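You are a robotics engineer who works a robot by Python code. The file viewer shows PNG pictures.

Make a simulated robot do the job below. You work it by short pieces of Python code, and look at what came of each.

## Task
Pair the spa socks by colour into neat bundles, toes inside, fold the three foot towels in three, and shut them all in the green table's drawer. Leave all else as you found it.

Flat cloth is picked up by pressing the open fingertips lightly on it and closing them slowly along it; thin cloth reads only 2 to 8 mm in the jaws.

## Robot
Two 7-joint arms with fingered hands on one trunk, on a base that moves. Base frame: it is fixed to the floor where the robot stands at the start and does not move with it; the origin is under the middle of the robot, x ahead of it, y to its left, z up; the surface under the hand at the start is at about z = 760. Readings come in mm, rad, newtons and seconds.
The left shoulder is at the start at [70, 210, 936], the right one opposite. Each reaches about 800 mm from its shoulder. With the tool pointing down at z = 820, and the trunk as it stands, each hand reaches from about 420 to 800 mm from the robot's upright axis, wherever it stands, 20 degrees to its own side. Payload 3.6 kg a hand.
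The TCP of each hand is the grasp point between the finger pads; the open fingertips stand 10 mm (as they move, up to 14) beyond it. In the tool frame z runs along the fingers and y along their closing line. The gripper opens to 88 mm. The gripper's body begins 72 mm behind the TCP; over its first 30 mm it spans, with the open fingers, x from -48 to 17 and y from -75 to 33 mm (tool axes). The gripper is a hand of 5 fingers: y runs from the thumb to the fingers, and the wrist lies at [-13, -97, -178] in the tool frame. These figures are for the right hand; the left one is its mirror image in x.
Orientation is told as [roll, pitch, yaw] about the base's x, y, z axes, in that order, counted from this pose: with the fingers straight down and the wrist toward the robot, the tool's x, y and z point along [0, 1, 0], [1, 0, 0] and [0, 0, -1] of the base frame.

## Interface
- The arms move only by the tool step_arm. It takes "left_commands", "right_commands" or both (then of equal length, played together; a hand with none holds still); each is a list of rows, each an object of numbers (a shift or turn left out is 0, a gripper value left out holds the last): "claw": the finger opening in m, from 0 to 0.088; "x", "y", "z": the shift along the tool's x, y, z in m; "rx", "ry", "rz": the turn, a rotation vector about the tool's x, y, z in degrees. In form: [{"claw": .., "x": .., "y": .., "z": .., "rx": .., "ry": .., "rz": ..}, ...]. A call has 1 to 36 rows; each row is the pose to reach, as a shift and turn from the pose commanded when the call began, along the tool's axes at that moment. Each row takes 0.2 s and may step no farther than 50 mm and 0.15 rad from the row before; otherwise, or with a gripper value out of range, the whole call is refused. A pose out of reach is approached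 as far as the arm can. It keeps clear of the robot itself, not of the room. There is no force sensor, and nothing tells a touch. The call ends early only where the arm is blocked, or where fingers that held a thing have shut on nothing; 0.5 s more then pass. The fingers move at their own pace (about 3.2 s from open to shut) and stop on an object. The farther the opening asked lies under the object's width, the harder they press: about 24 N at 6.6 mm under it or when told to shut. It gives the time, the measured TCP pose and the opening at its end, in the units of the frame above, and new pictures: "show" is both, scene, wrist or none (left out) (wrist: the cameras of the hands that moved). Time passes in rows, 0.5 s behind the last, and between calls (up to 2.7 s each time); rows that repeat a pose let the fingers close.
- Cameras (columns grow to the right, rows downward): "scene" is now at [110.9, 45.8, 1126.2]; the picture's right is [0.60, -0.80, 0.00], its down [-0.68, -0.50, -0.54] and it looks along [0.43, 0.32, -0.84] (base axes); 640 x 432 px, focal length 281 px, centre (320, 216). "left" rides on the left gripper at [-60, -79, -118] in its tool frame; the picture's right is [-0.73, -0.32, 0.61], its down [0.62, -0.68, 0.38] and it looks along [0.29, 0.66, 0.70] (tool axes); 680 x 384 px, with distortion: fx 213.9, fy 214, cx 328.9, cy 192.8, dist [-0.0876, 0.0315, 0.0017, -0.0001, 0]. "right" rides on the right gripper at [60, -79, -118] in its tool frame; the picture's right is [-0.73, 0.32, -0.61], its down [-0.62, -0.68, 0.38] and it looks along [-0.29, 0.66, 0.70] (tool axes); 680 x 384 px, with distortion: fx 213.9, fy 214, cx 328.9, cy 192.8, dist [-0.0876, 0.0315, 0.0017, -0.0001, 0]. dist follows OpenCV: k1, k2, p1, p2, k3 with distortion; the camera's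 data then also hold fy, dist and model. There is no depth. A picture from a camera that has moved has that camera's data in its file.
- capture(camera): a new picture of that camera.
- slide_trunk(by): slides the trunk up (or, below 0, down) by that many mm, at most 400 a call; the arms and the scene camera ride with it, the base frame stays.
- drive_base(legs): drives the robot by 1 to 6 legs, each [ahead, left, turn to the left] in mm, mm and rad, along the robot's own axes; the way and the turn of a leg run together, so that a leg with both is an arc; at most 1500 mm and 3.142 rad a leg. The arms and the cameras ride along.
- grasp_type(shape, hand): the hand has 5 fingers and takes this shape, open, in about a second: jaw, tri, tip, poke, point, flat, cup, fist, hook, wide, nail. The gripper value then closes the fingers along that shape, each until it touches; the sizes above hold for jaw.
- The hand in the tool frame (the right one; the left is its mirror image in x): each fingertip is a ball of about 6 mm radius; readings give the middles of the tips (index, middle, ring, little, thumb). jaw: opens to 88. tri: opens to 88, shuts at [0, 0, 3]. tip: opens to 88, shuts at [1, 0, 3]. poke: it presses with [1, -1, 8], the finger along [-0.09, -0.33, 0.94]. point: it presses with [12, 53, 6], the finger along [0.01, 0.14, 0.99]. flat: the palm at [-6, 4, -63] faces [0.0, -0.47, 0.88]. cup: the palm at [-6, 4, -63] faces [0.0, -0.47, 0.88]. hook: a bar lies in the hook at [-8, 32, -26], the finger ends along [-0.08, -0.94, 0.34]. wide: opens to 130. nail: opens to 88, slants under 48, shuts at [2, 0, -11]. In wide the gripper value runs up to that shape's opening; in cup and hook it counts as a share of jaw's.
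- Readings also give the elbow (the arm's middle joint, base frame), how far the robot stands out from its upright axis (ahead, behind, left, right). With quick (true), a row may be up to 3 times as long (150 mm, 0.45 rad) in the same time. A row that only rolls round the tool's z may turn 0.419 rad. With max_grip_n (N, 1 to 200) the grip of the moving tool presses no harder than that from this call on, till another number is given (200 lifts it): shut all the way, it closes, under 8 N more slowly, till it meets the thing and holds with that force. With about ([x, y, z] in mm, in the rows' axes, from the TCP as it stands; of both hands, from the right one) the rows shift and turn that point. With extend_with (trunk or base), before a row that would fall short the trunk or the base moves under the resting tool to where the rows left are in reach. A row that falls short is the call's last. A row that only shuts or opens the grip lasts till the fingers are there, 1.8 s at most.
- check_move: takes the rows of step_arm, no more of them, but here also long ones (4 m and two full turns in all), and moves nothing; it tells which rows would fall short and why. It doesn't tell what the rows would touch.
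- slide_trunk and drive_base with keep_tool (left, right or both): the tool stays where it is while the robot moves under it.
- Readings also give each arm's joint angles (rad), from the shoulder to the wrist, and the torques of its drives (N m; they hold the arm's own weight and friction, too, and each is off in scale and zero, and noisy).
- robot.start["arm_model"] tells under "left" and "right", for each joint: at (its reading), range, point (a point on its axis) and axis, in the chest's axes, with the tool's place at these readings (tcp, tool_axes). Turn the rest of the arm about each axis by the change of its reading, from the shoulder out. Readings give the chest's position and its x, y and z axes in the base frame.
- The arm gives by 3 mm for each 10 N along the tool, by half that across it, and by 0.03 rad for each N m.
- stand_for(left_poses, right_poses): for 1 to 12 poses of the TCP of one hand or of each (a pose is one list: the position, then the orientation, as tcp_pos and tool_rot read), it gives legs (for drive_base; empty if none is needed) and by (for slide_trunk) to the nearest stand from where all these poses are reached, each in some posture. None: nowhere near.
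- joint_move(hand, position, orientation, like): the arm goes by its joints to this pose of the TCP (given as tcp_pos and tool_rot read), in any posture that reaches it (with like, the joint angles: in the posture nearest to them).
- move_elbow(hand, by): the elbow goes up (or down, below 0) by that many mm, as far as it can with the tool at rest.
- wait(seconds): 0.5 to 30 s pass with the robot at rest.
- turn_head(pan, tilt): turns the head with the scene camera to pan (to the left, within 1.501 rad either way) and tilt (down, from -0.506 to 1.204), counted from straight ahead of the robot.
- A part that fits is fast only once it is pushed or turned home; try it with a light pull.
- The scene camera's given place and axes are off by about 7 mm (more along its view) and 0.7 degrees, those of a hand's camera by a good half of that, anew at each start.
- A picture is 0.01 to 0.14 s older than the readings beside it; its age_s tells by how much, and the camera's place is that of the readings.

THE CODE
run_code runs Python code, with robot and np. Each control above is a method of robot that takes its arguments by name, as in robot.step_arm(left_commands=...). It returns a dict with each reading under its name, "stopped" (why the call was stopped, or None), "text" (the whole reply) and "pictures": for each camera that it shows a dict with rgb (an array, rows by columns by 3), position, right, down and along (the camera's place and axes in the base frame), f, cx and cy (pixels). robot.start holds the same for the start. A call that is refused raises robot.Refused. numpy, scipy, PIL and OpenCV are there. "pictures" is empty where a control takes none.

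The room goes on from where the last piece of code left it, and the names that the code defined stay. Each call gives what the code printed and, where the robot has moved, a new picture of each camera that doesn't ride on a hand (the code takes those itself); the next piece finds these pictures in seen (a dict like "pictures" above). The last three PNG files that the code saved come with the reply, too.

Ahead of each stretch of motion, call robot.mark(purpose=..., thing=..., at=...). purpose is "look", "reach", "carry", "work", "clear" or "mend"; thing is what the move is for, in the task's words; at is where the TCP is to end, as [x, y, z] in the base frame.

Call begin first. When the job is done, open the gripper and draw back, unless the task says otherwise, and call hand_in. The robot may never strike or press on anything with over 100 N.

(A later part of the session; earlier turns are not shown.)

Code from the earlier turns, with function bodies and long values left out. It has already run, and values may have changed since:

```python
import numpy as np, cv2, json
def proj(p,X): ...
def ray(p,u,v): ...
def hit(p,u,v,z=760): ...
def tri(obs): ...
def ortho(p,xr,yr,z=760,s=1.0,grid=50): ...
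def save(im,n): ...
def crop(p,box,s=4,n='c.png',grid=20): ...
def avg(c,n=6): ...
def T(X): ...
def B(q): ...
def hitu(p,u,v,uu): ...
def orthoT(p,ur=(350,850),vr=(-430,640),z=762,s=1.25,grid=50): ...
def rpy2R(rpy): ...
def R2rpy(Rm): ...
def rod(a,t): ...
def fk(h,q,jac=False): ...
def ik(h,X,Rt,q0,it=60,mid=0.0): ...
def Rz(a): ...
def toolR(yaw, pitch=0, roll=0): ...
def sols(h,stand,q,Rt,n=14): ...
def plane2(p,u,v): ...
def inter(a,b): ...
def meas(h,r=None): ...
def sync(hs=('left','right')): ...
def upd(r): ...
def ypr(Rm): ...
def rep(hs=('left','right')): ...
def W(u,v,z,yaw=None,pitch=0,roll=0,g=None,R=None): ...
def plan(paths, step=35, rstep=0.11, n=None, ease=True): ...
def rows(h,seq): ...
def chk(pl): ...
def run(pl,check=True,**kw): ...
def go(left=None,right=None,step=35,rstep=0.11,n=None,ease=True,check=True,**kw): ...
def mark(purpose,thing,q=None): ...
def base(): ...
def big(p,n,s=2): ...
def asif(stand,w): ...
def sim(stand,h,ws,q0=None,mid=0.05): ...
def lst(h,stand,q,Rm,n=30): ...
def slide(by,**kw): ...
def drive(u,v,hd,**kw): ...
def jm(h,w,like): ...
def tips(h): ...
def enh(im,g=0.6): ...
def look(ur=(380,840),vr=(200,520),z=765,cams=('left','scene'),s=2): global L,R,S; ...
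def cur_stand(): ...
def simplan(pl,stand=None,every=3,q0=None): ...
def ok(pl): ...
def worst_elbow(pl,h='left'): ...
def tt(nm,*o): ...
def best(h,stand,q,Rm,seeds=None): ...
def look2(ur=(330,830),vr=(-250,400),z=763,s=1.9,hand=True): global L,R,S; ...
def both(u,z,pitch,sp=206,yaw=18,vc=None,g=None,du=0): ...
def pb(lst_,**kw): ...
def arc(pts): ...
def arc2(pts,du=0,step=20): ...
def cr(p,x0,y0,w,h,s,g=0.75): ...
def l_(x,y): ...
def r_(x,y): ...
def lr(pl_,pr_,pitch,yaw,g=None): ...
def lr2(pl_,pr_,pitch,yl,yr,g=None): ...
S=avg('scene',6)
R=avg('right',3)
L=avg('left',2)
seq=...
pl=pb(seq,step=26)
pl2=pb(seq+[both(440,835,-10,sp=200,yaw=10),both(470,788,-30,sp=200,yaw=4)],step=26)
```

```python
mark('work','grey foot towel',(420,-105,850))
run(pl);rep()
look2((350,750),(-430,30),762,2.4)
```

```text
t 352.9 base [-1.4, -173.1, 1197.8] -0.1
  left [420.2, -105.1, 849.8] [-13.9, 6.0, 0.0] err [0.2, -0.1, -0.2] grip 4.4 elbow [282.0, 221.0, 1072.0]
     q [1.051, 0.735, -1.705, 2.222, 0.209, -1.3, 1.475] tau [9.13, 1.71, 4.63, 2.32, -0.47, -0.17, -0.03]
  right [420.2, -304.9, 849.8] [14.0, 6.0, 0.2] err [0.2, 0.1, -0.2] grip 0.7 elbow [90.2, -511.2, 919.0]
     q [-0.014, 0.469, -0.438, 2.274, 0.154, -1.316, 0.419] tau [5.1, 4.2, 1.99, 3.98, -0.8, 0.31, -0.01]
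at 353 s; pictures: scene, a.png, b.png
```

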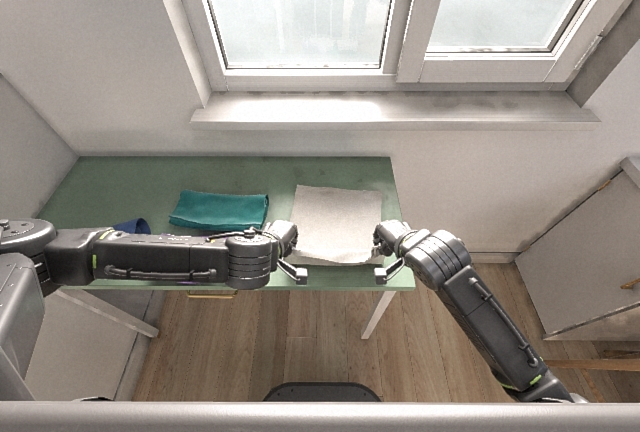

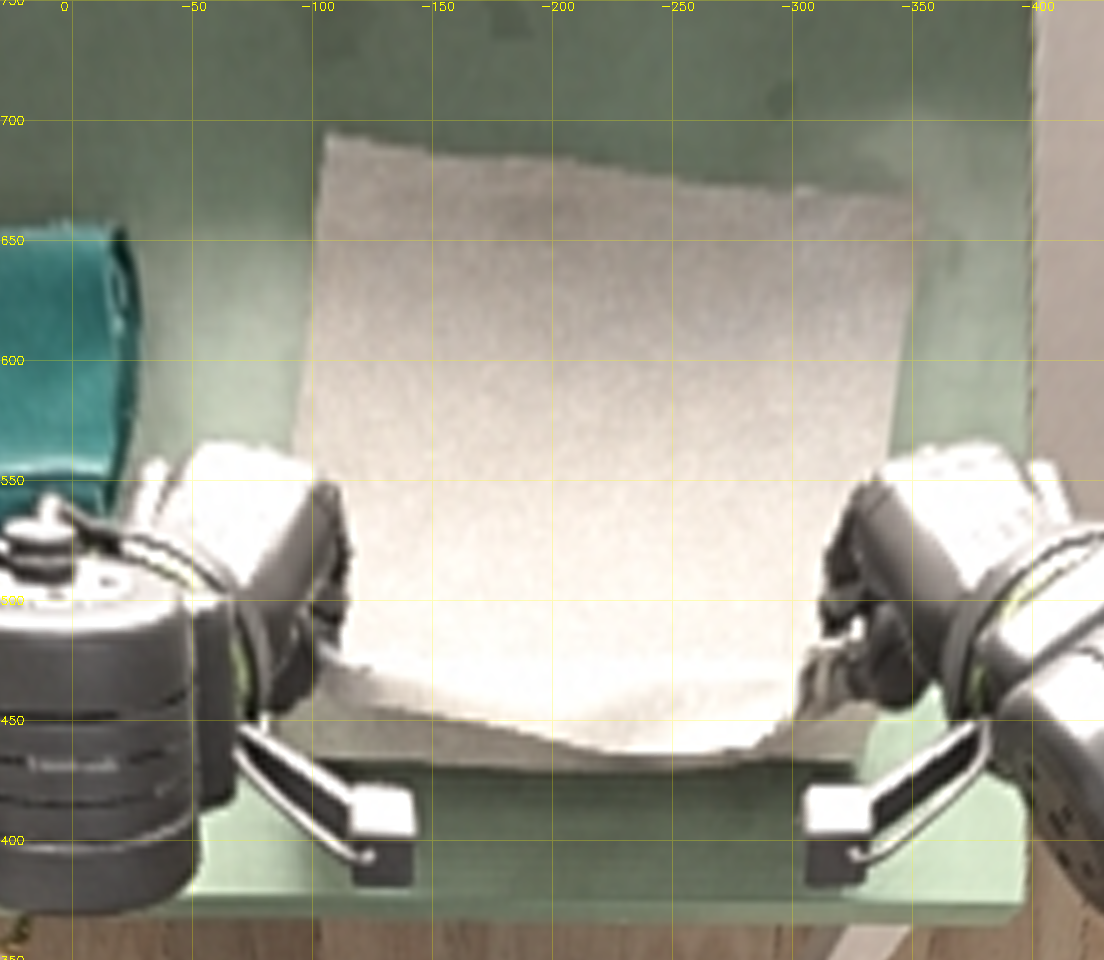

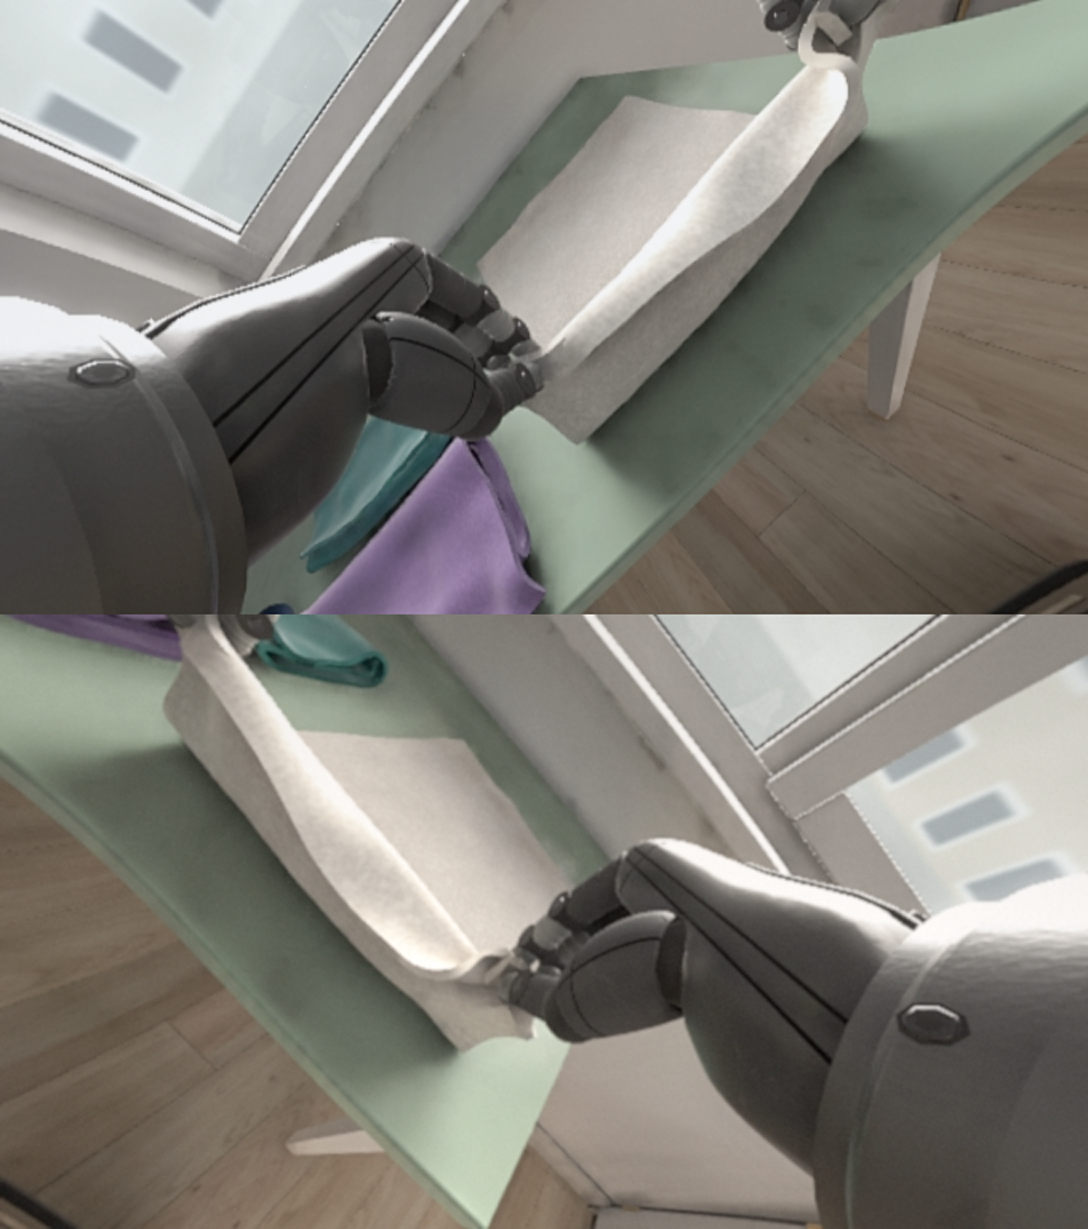

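```python
print(T(hit(*l_(626,96),762)),T(hit(*l_(478,262),762)),T(hit(*r_(465,741),762)))
seq=[lr2((470,-106,862),(445,-303,843),-6,-14,6),lr2((510,-108,836),(468,-301,820),-20,-12,0),lr2((530,-110,790),(480,-300,789),-30,-10,-2)]
pl=pb(seq,step=20,rstep=0.1);print(chk(pl))
```

```text
[ 670.7 -358.6  762. ] [ 690.1 -103.2  762. ] [698.9 -97.1 762. ]
every row is in reach
at 353 s; pictures: scene
```

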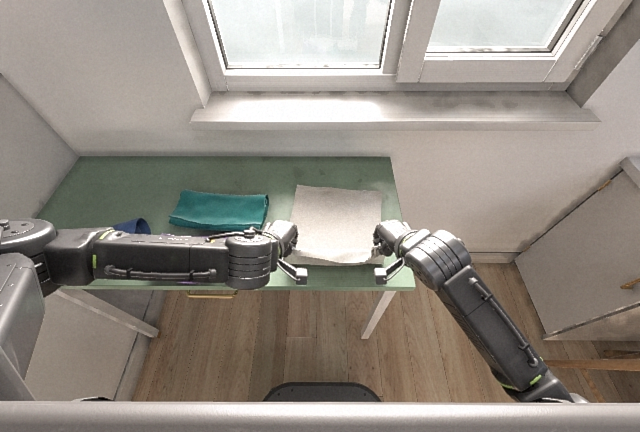

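```python
mark('work','grey foot towel',(530,-110,790))
run(pl);rep()
look2((350,750),(-430,30),765,2.4)
```

```text
t 356.2 base [-1.4, -173.1, 1197.5] -0.1
  left [531.3, -109.7, 790.0] [-10.0, -29.7, -0.1] err [1.3, 0.3, 0.0] grip 4.4 elbow [346.9, 108.9, 1085.0]
     q [1.19, 0.33, -1.625, 1.21, 1.19, -1.19, 0.791] tau [13.87, -0.07, 4.67, 0.52, -0.19, -0.06, -0.03]
  right [480.5, -300.0, 788.6] [-2.1, -30.1, -0.0] err [0.5, 0.0, -0.4] grip 0.4 elbow [296.4, -530.0, 1053.0]
     q [0.988, 0.59, -1.391, 1.553, 0.984, -1.344, 1.014] tau [10.25, 3.49, 4.46, 1.88, -0.28, -0.16, -0.04]
at 356 s; pictures: scene, a.png, b.png
```

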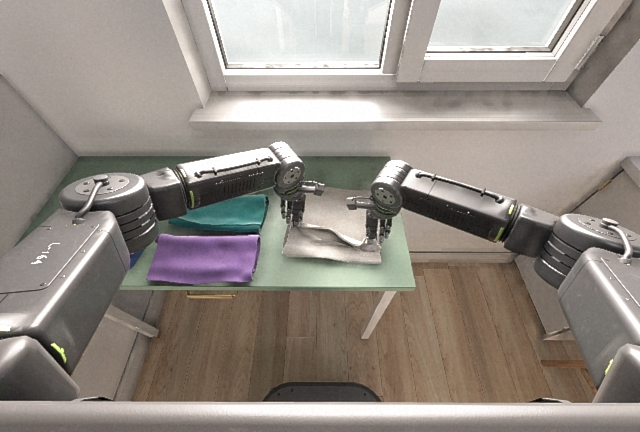

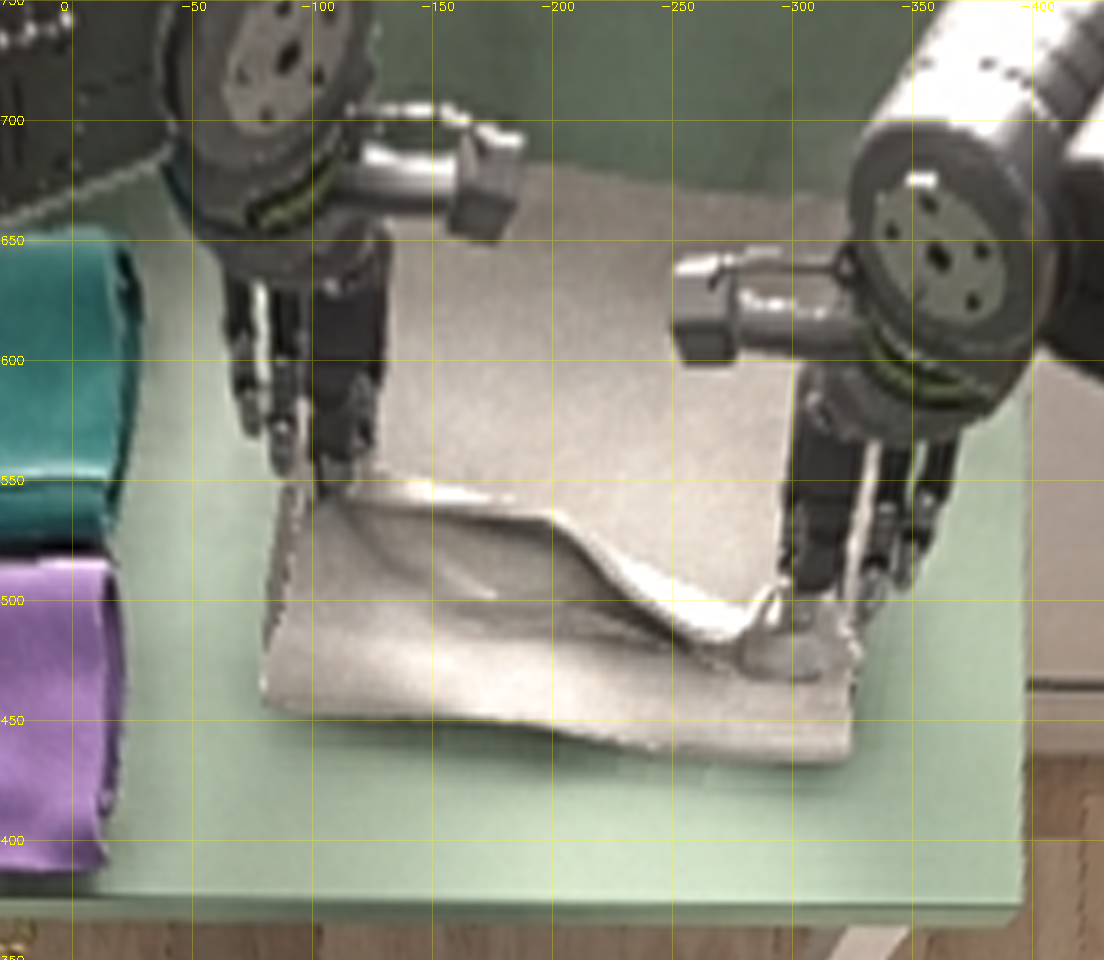

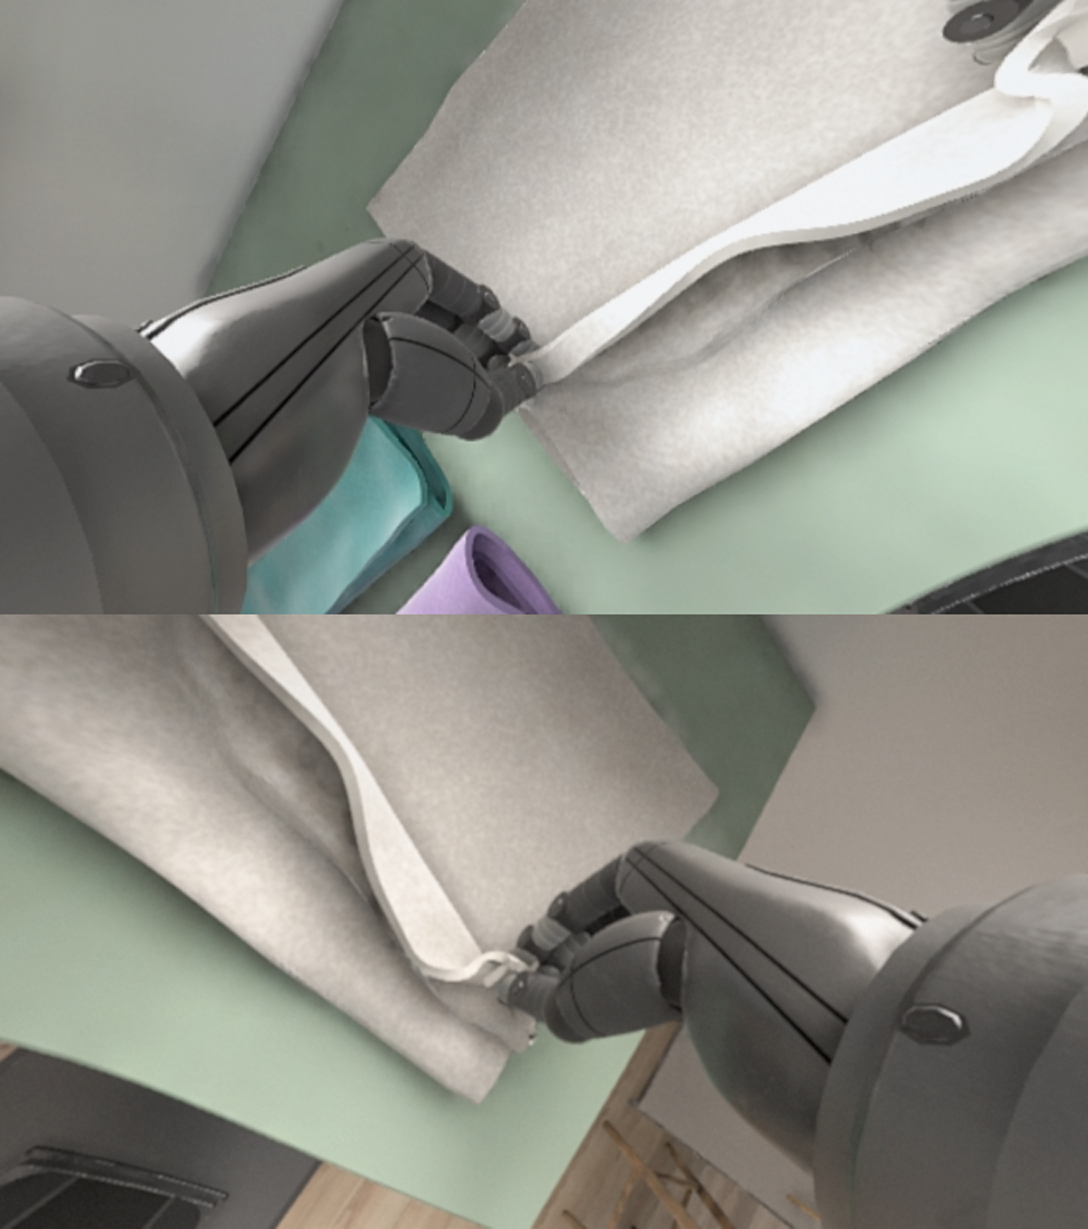

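```python
seq=[lr2((535,-110,787),(497,-303,787),-28,-10,-2,0.004),lr2((539,-110,785),(503,-304,785),-26,-10,-3,0.022),lr2((552,-112,784),(520,-308,783),-18,-9,-4,0.034),lr2((572,-114,796),(548,-314,794),-10,-8,-5,0.036)]
pl=pb(seq,step=12);print(chk(pl))
mark('clear','grey foot towel',(572,-114,796))
run(pl);rep()
look2((350,750),(-430,30),765,2.4)
```

```text
every row is in reach
t 358.8 base [-1.4, -173.1, 1197.2] -0.1
  left [573.6, -113.6, 795.9] [-7.9, -10.1, 0.3] err [1.6, 0.4, -0.1] grip 35.1 elbow [340.5, 128.6, 1082.0]
     q [1.175, 0.396, -1.641, 1.353, 0.82, -1.014, 1.059] tau [13.11, -0.32, 4.99, 1.18, -0.21, 0.23, 0.03]
  right [548.6, -314.2, 794.1] [-5.0, -10.1, -0.1] err [0.6, -0.2, 0.1] grip 35.1 elbow [299.8, -537.8, 1066.0]
     q [1.049, 0.616, -1.494, 1.557, 0.689, -1.14, 1.208] tau [11.11, 3.26, 5.09, 1.97, -0.41, 0.11, 0.03]
at 359 s; pictures: scene, a.png, b.png
```

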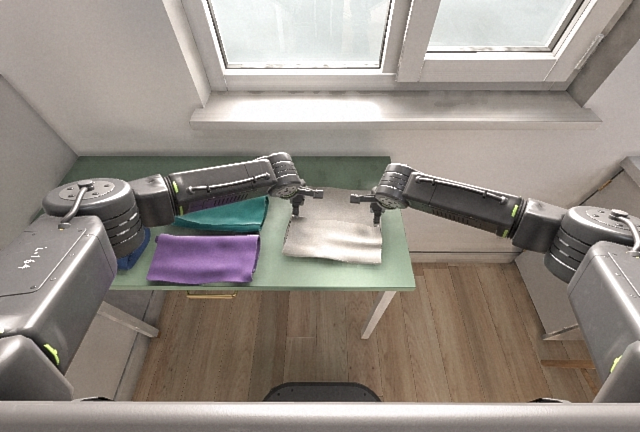

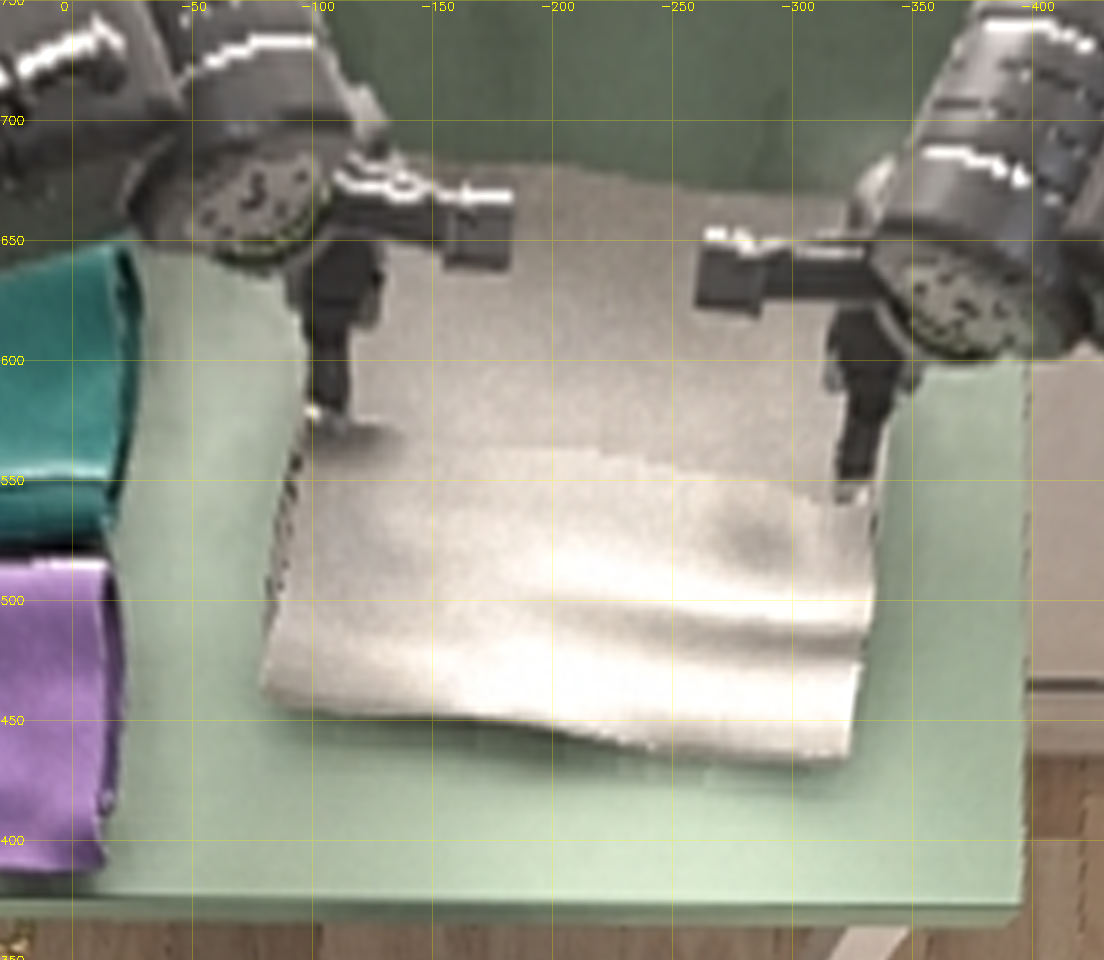

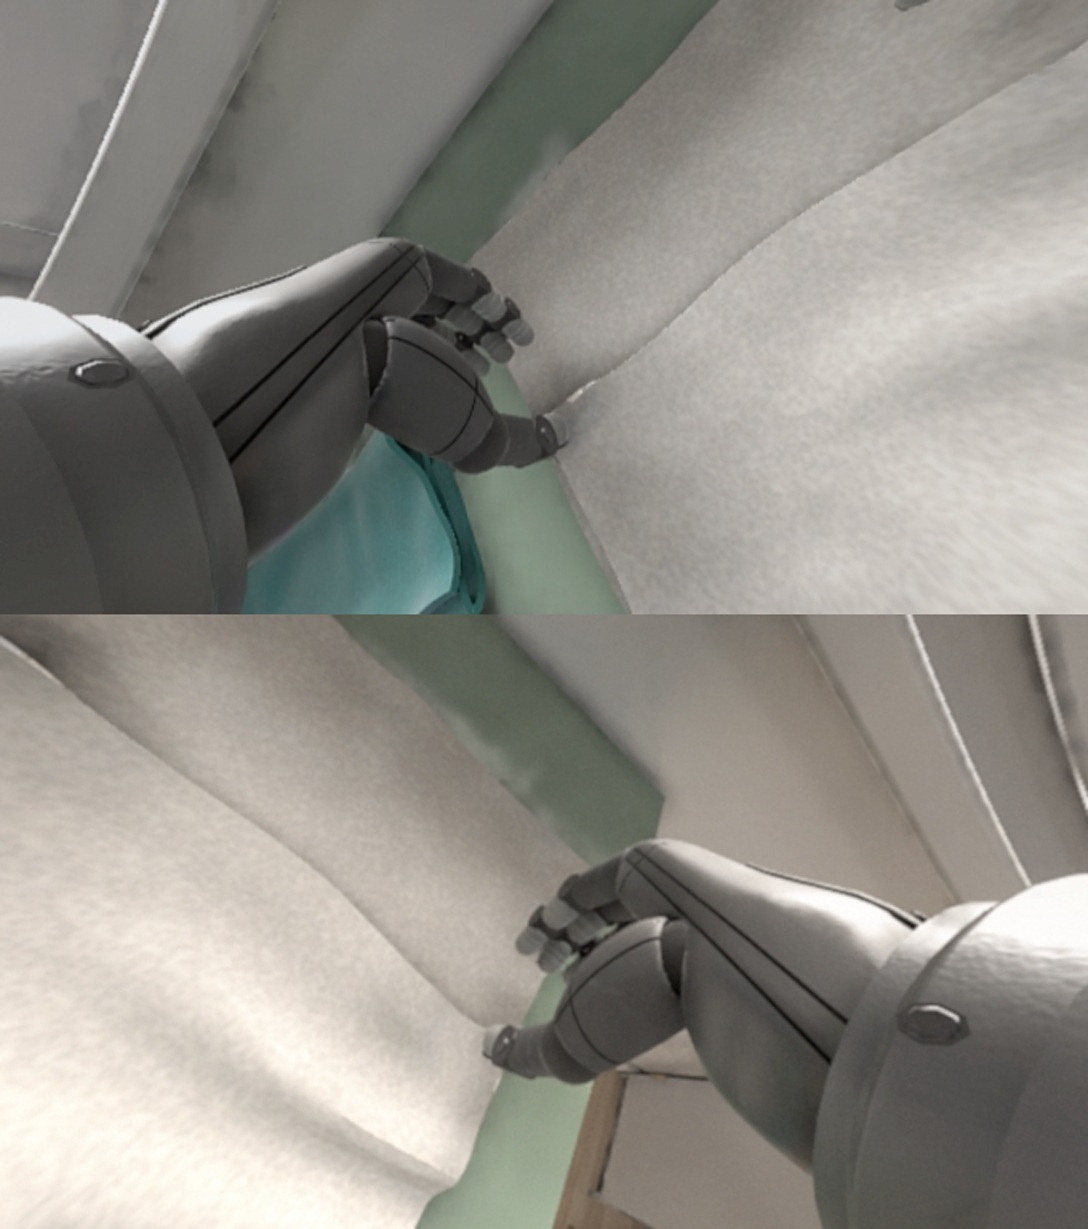

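```python
save(np.vstack([enh(orthoT(L,(490,730),(-390,-50),763,2.6,grid=20),1.2),enh(orthoT(R,(490,730),(-390,-50),763,2.6,grid=20),1.2)]),'c.png')
```

```text
at 359 s; pictures: c.png
```

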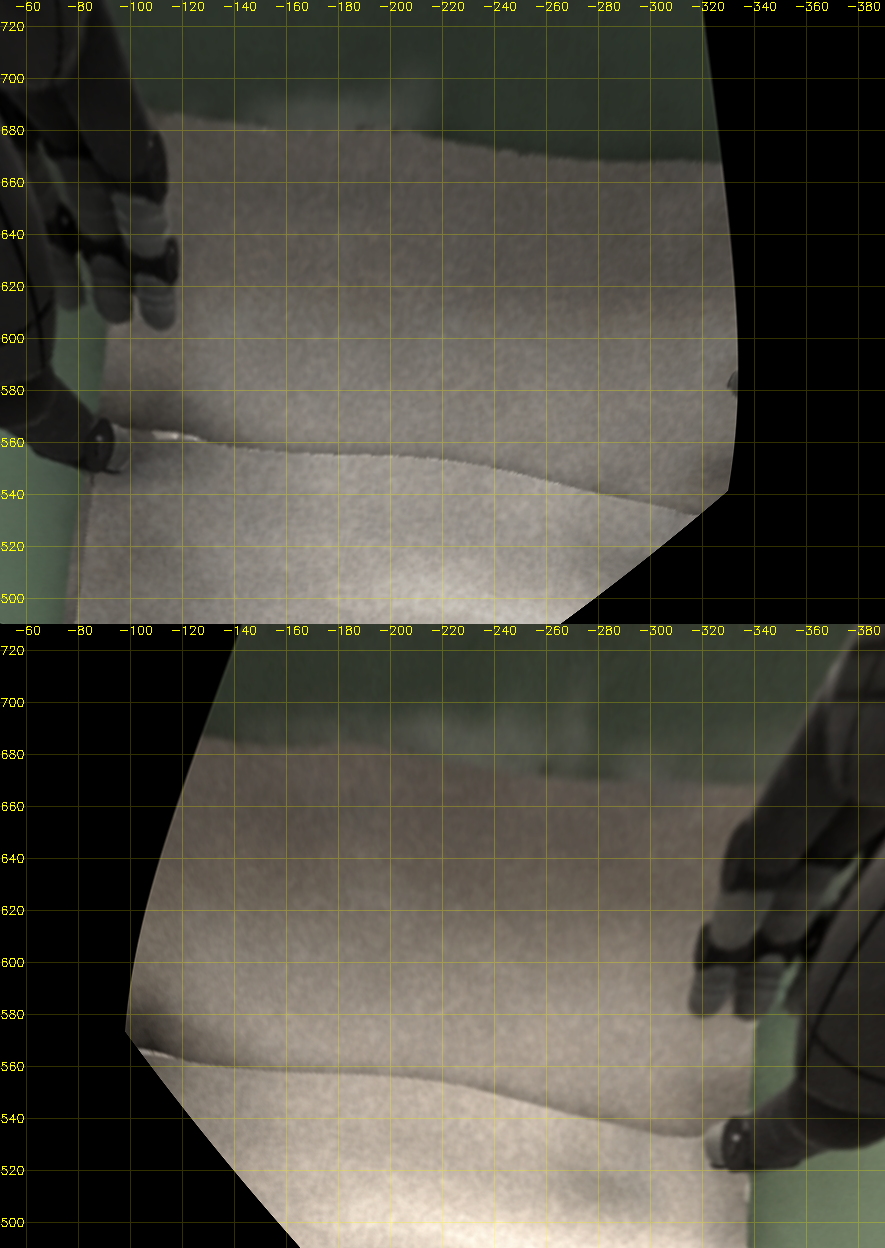

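```python
pl=plan({'left':[W(650,-120,787,-6,-3,g=0.036),W(667,-122,778,-5,-1),W(667,-122,768.8,-5,-1)],'right':[W(632,-328,787,-3,-3,g=0.036),W(650.5,-331,778,-2,-1),W(650.5,-331,768.8,-2,-1)]},step=18)
print(chk(pl))
mark('reach','grey foot towel',(667,-122,769))
run(pl);rep();print(tips('left'),tips('right'))
look2((350,750),(-430,30),765,2.4)
```

```text
every row is in reach
t 361.0 base [-1.4, -173.1, 1197.9] -0.1
  left [668.2, -121.6, 771.4] [-5.1, -0.9, 0.1] err [1.2, 0.4, 2.6] grip 35.5 elbow [348.3, 46.2, 1067.0]
     q [1.134, 0.126, -1.616, 0.749, 0.806, -0.716, 0.911] tau [11.56, -0.99, 2.68, 0.34, -0.03, 0.11, -0.03]
  right [650.4, -331.0, 771.2] [-2.1, -1.3, 0.1] err [-0.1, -0.0, 2.4] grip 35.5 elbow [323.0, -483.5, 1058.0]
     q [1.061, 0.426, -1.484, 1.044, 0.679, -0.803, 0.99] tau [9.79, 1.01, 2.73, 1.21, -0.13, 0.2, -0.01]
[[ 690.3 -128.8  767.9]
 [ 693.  -114.9  767.7]
 [ 694.4 -101.1  770. ]
 [ 696.6  -87.4  780.9]
 [ 642.8 -119.2  768.9]] [[ 673.1 -326.4  767.8]
 [ 674.4 -340.5  767.7]
 [ 673.3 -354.5  771.1]
 [ 675.  -367.9  780.8]
 [ 626.8 -330.5  770.3]]
at 361 s; pictures: scene, a.png, b.png
```

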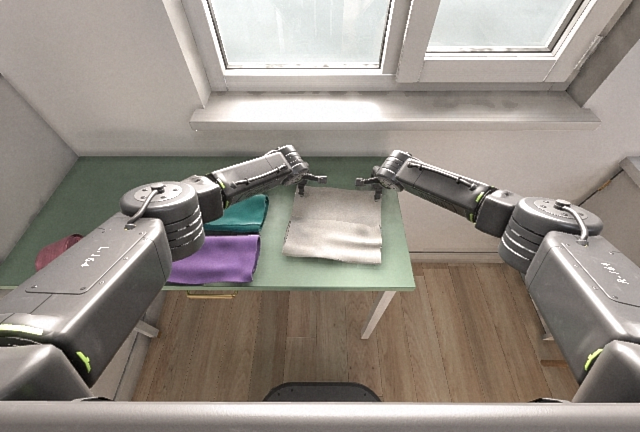

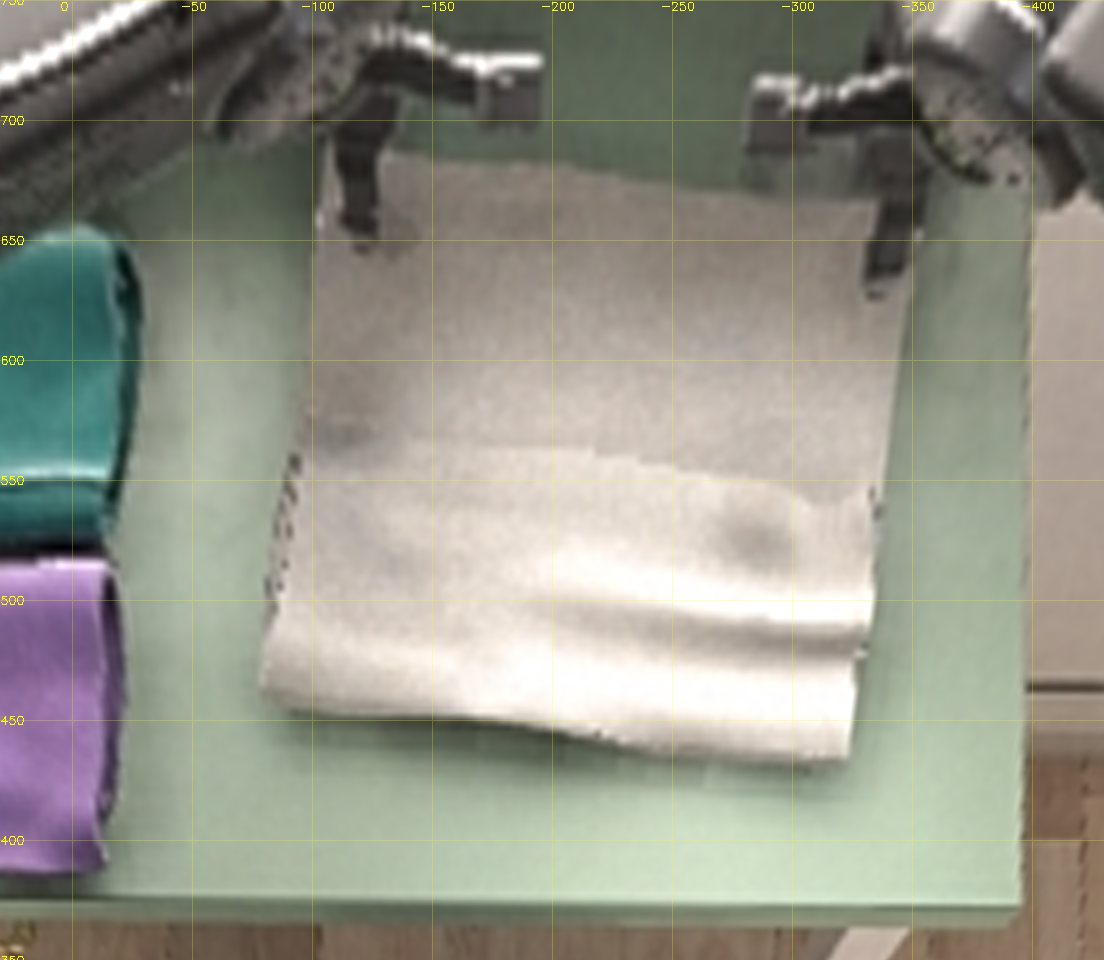

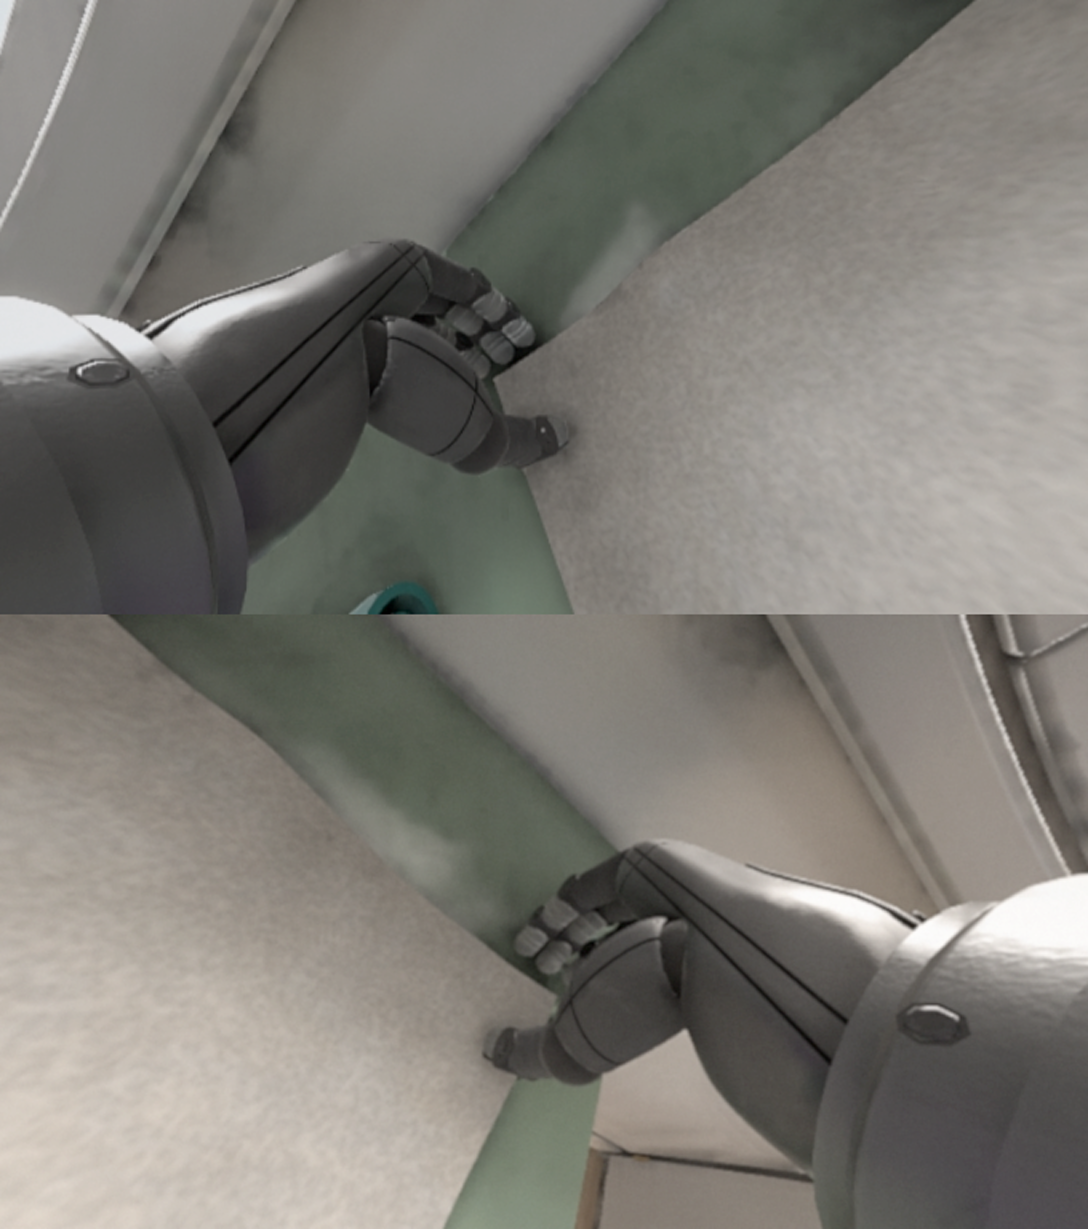

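```python
mark('work','grey foot towel',(665,-122,769))
go(left=[W(664,-122,769.3,-5,-1.5,g=0)],right=[W(648,-331,769.3,-2,-1.5,g=0)],n=10,ease=False)
rep()
look2((350,750),(-430,30),765,2.4)
```

```text
t 365.7 base [-1.4, -173.1, 1197.7] -0.1
  left [665.7, -121.8, 770.6] [-5.1, -1.3, 0.2] err [1.7, 0.2, 1.3] grip 6.7 elbow [348.1, 48.4, 1066.0]
     q [1.134, 0.133, -1.616, 0.768, 0.805, -0.73, 0.918] tau [12.14, -0.91, 2.43, 0.21, -0.03, -0.03, -0.01]
  right [648.6, -330.8, 770.1] [-2.2, -1.2, 0.1] err [0.6, 0.2, 0.8] grip 6.7 elbow [321.9, -486.3, 1057.0]
     q [1.058, 0.433, -1.484, 1.063, 0.665, -0.808, 1.005] tau [11.16, 2.8, 3.19, 0.75, -0.3, 0.01, -0.08]
at 366 s; pictures: scene, a.png, b.png
```

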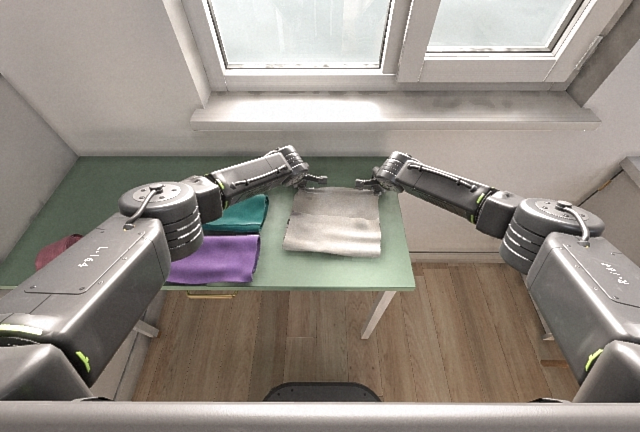

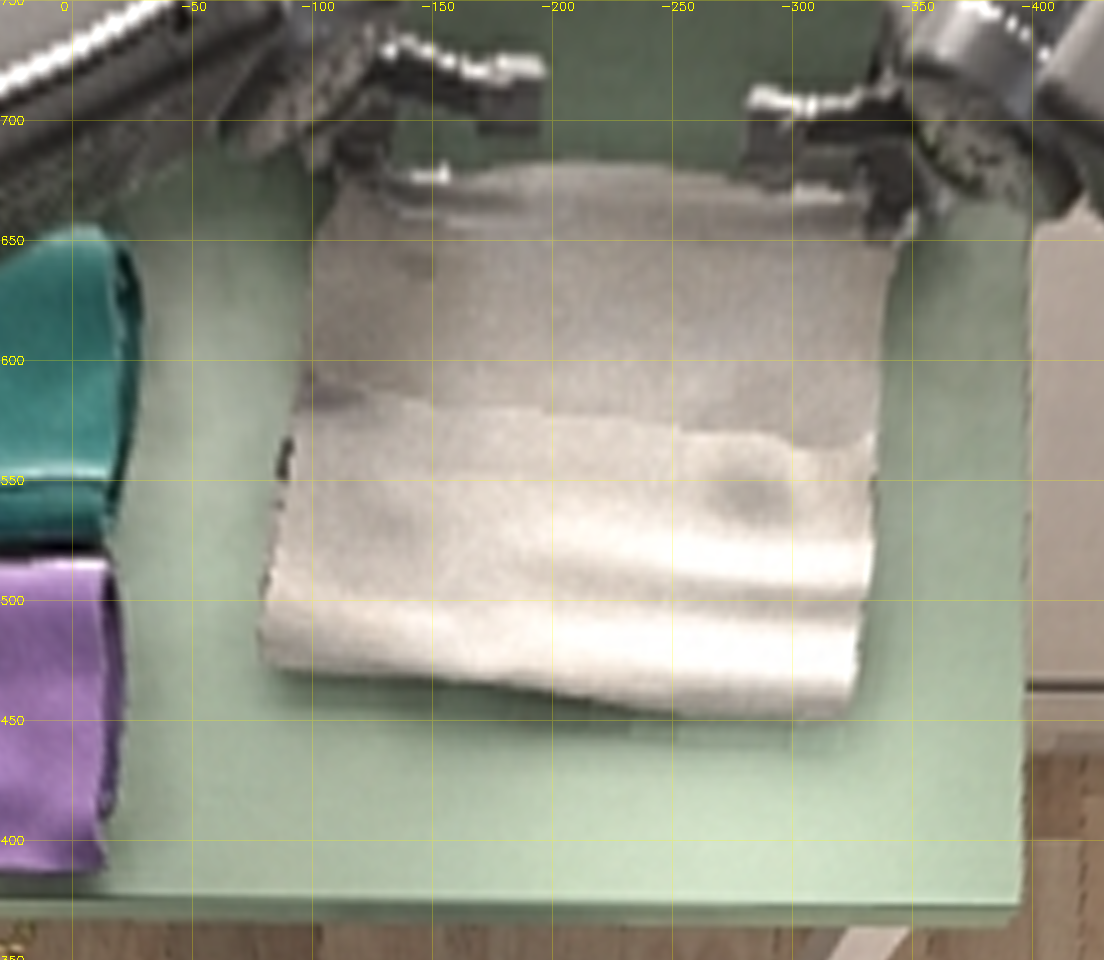

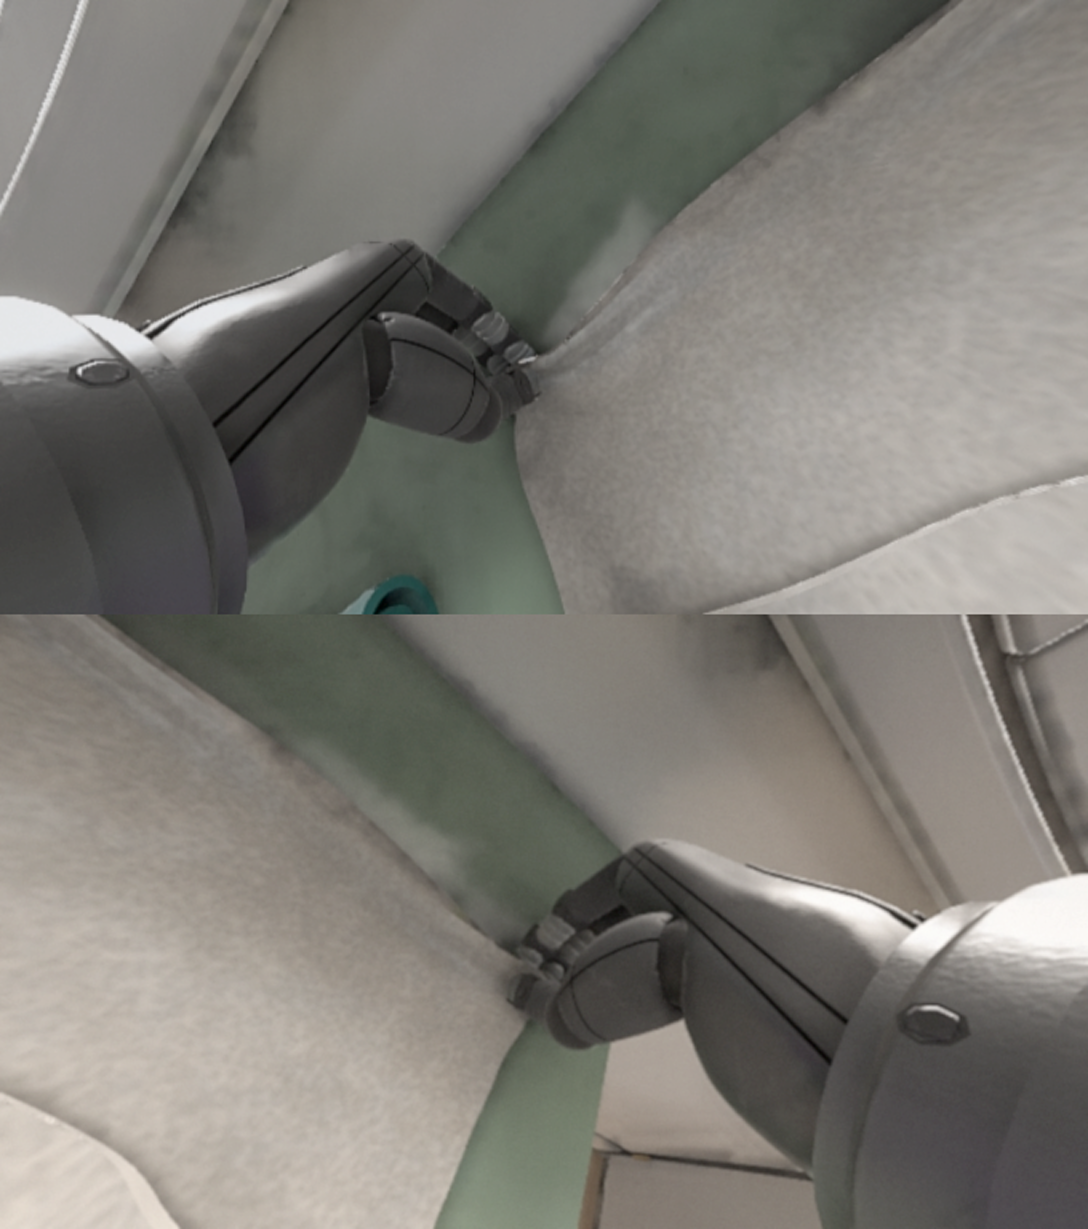

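```python
seq=[lr2((654,-120,806),(637,-329,808),6,-7,0),lr2((622,-116,840),(603,-325,844),16,-11,3),lr2((580,-111,850),(558,-320,856),26,-15,6),lr2((531,-105,833),(508,-314,837),34,-18,8),lr2((495,-100,801),(471,-308,801),38,-19,9)]
pl=pb(seq,step=20,rstep=0.1);print(chk(pl))
mark('work','grey foot towel',(495,-100,801))
run(pl);rep()
look2((380,660),(-420,10),772,2.6)
```

```text
every row is in reach
t 369.3 base [-1.4, -173.1, 1198.4] -0.1
  left [496.0, -99.0, 800.8] [-19.0, 38.1, 0.1] err [1.0, 1.0, -0.2] grip 5.9 elbow [230.0, 219.7, 1010.0]
     q [0.71, 0.73, -1.618, 1.833, -0.789, -0.916, 1.854] tau [7.78, 1.96, 4.18, 3.24, -0.59, -0.26, 0.07]
  right [471.0, -308.1, 801.1] [9.0, 38.1, -0.1] err [-0.0, -0.1, 0.1] grip 4.8 elbow [186.9, -593.8, 1008.0]
     q [0.555, 0.846, -1.506, 1.939, -0.829, -1.04, 1.848] tau [6.72, 5.52, 3.27, 3.43, -0.8, -0.17, -0.01]
at 369 s; pictures: scene, a.png, b.png
```

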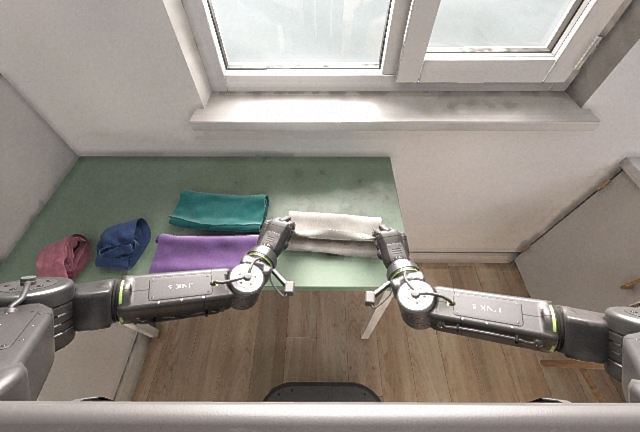

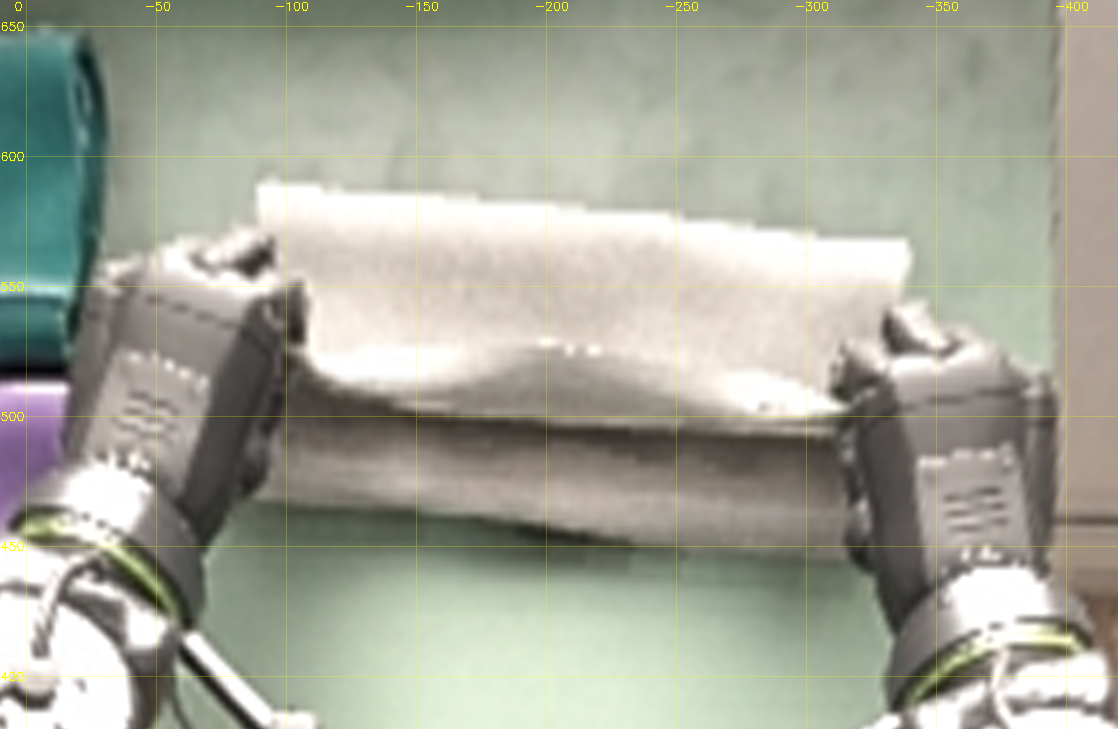

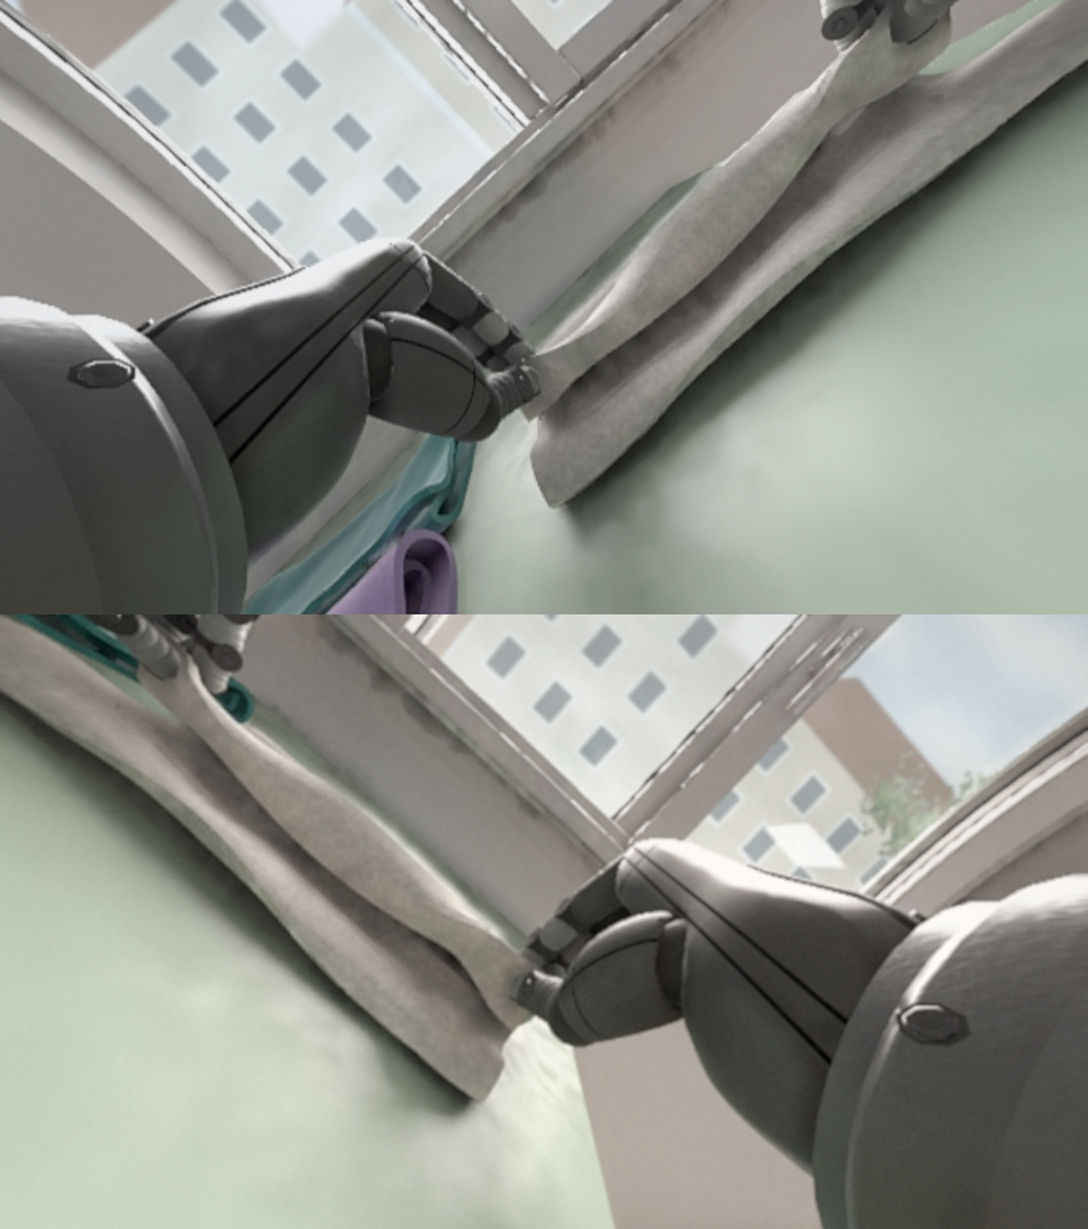

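```python
seq=[lr2((486,-99,795),(462,-307,795),38,-19,9,0.004),lr2((481,-98,793),(457,-306,793),34,-19,9,0.02),lr2((464,-97,791),(440,-305,791),27,-17,9,0.028),lr2((425,-95,806),(402,-303,806),20,-14,10,0.034)]
pl=pb(seq,step=13,rstep=0.1);print(chk(pl))
mark('clear','grey foot towel',(425,-95,806))
run(pl);rep()
look2((380,660),(-420,10),772,2.6)
```

```text
every row is in reach
t 371.8 base [-1.4, -173.1, 1197.3] -0.1
  left [425.6, -94.5, 806.4] [-14.1, 20.3, 0.1] err [0.6, 0.5, 0.4] grip 32.9 elbow [231.6, 232.0, 1022.0]
     q [0.756, 0.778, -1.651, 2.126, -0.321, -1.169, 1.566] tau [6.99, 2.79, 3.58, 4.02, -0.62, -0.02, 0.03]
  right [402.0, -303.2, 805.6] [9.8, 20.0, 0.3] err [-0.0, -0.2, -0.4] grip 34.0 elbow [183.8, -612.9, 1028.0]
     q [0.602, 0.934, -1.546, 2.215, -0.398, -1.147, 1.576] tau [5.59, 6.1, 3.06, 3.49, -0.86, 0.03, 0.02]
at 372 s; pictures: scene, a.png, b.png
```

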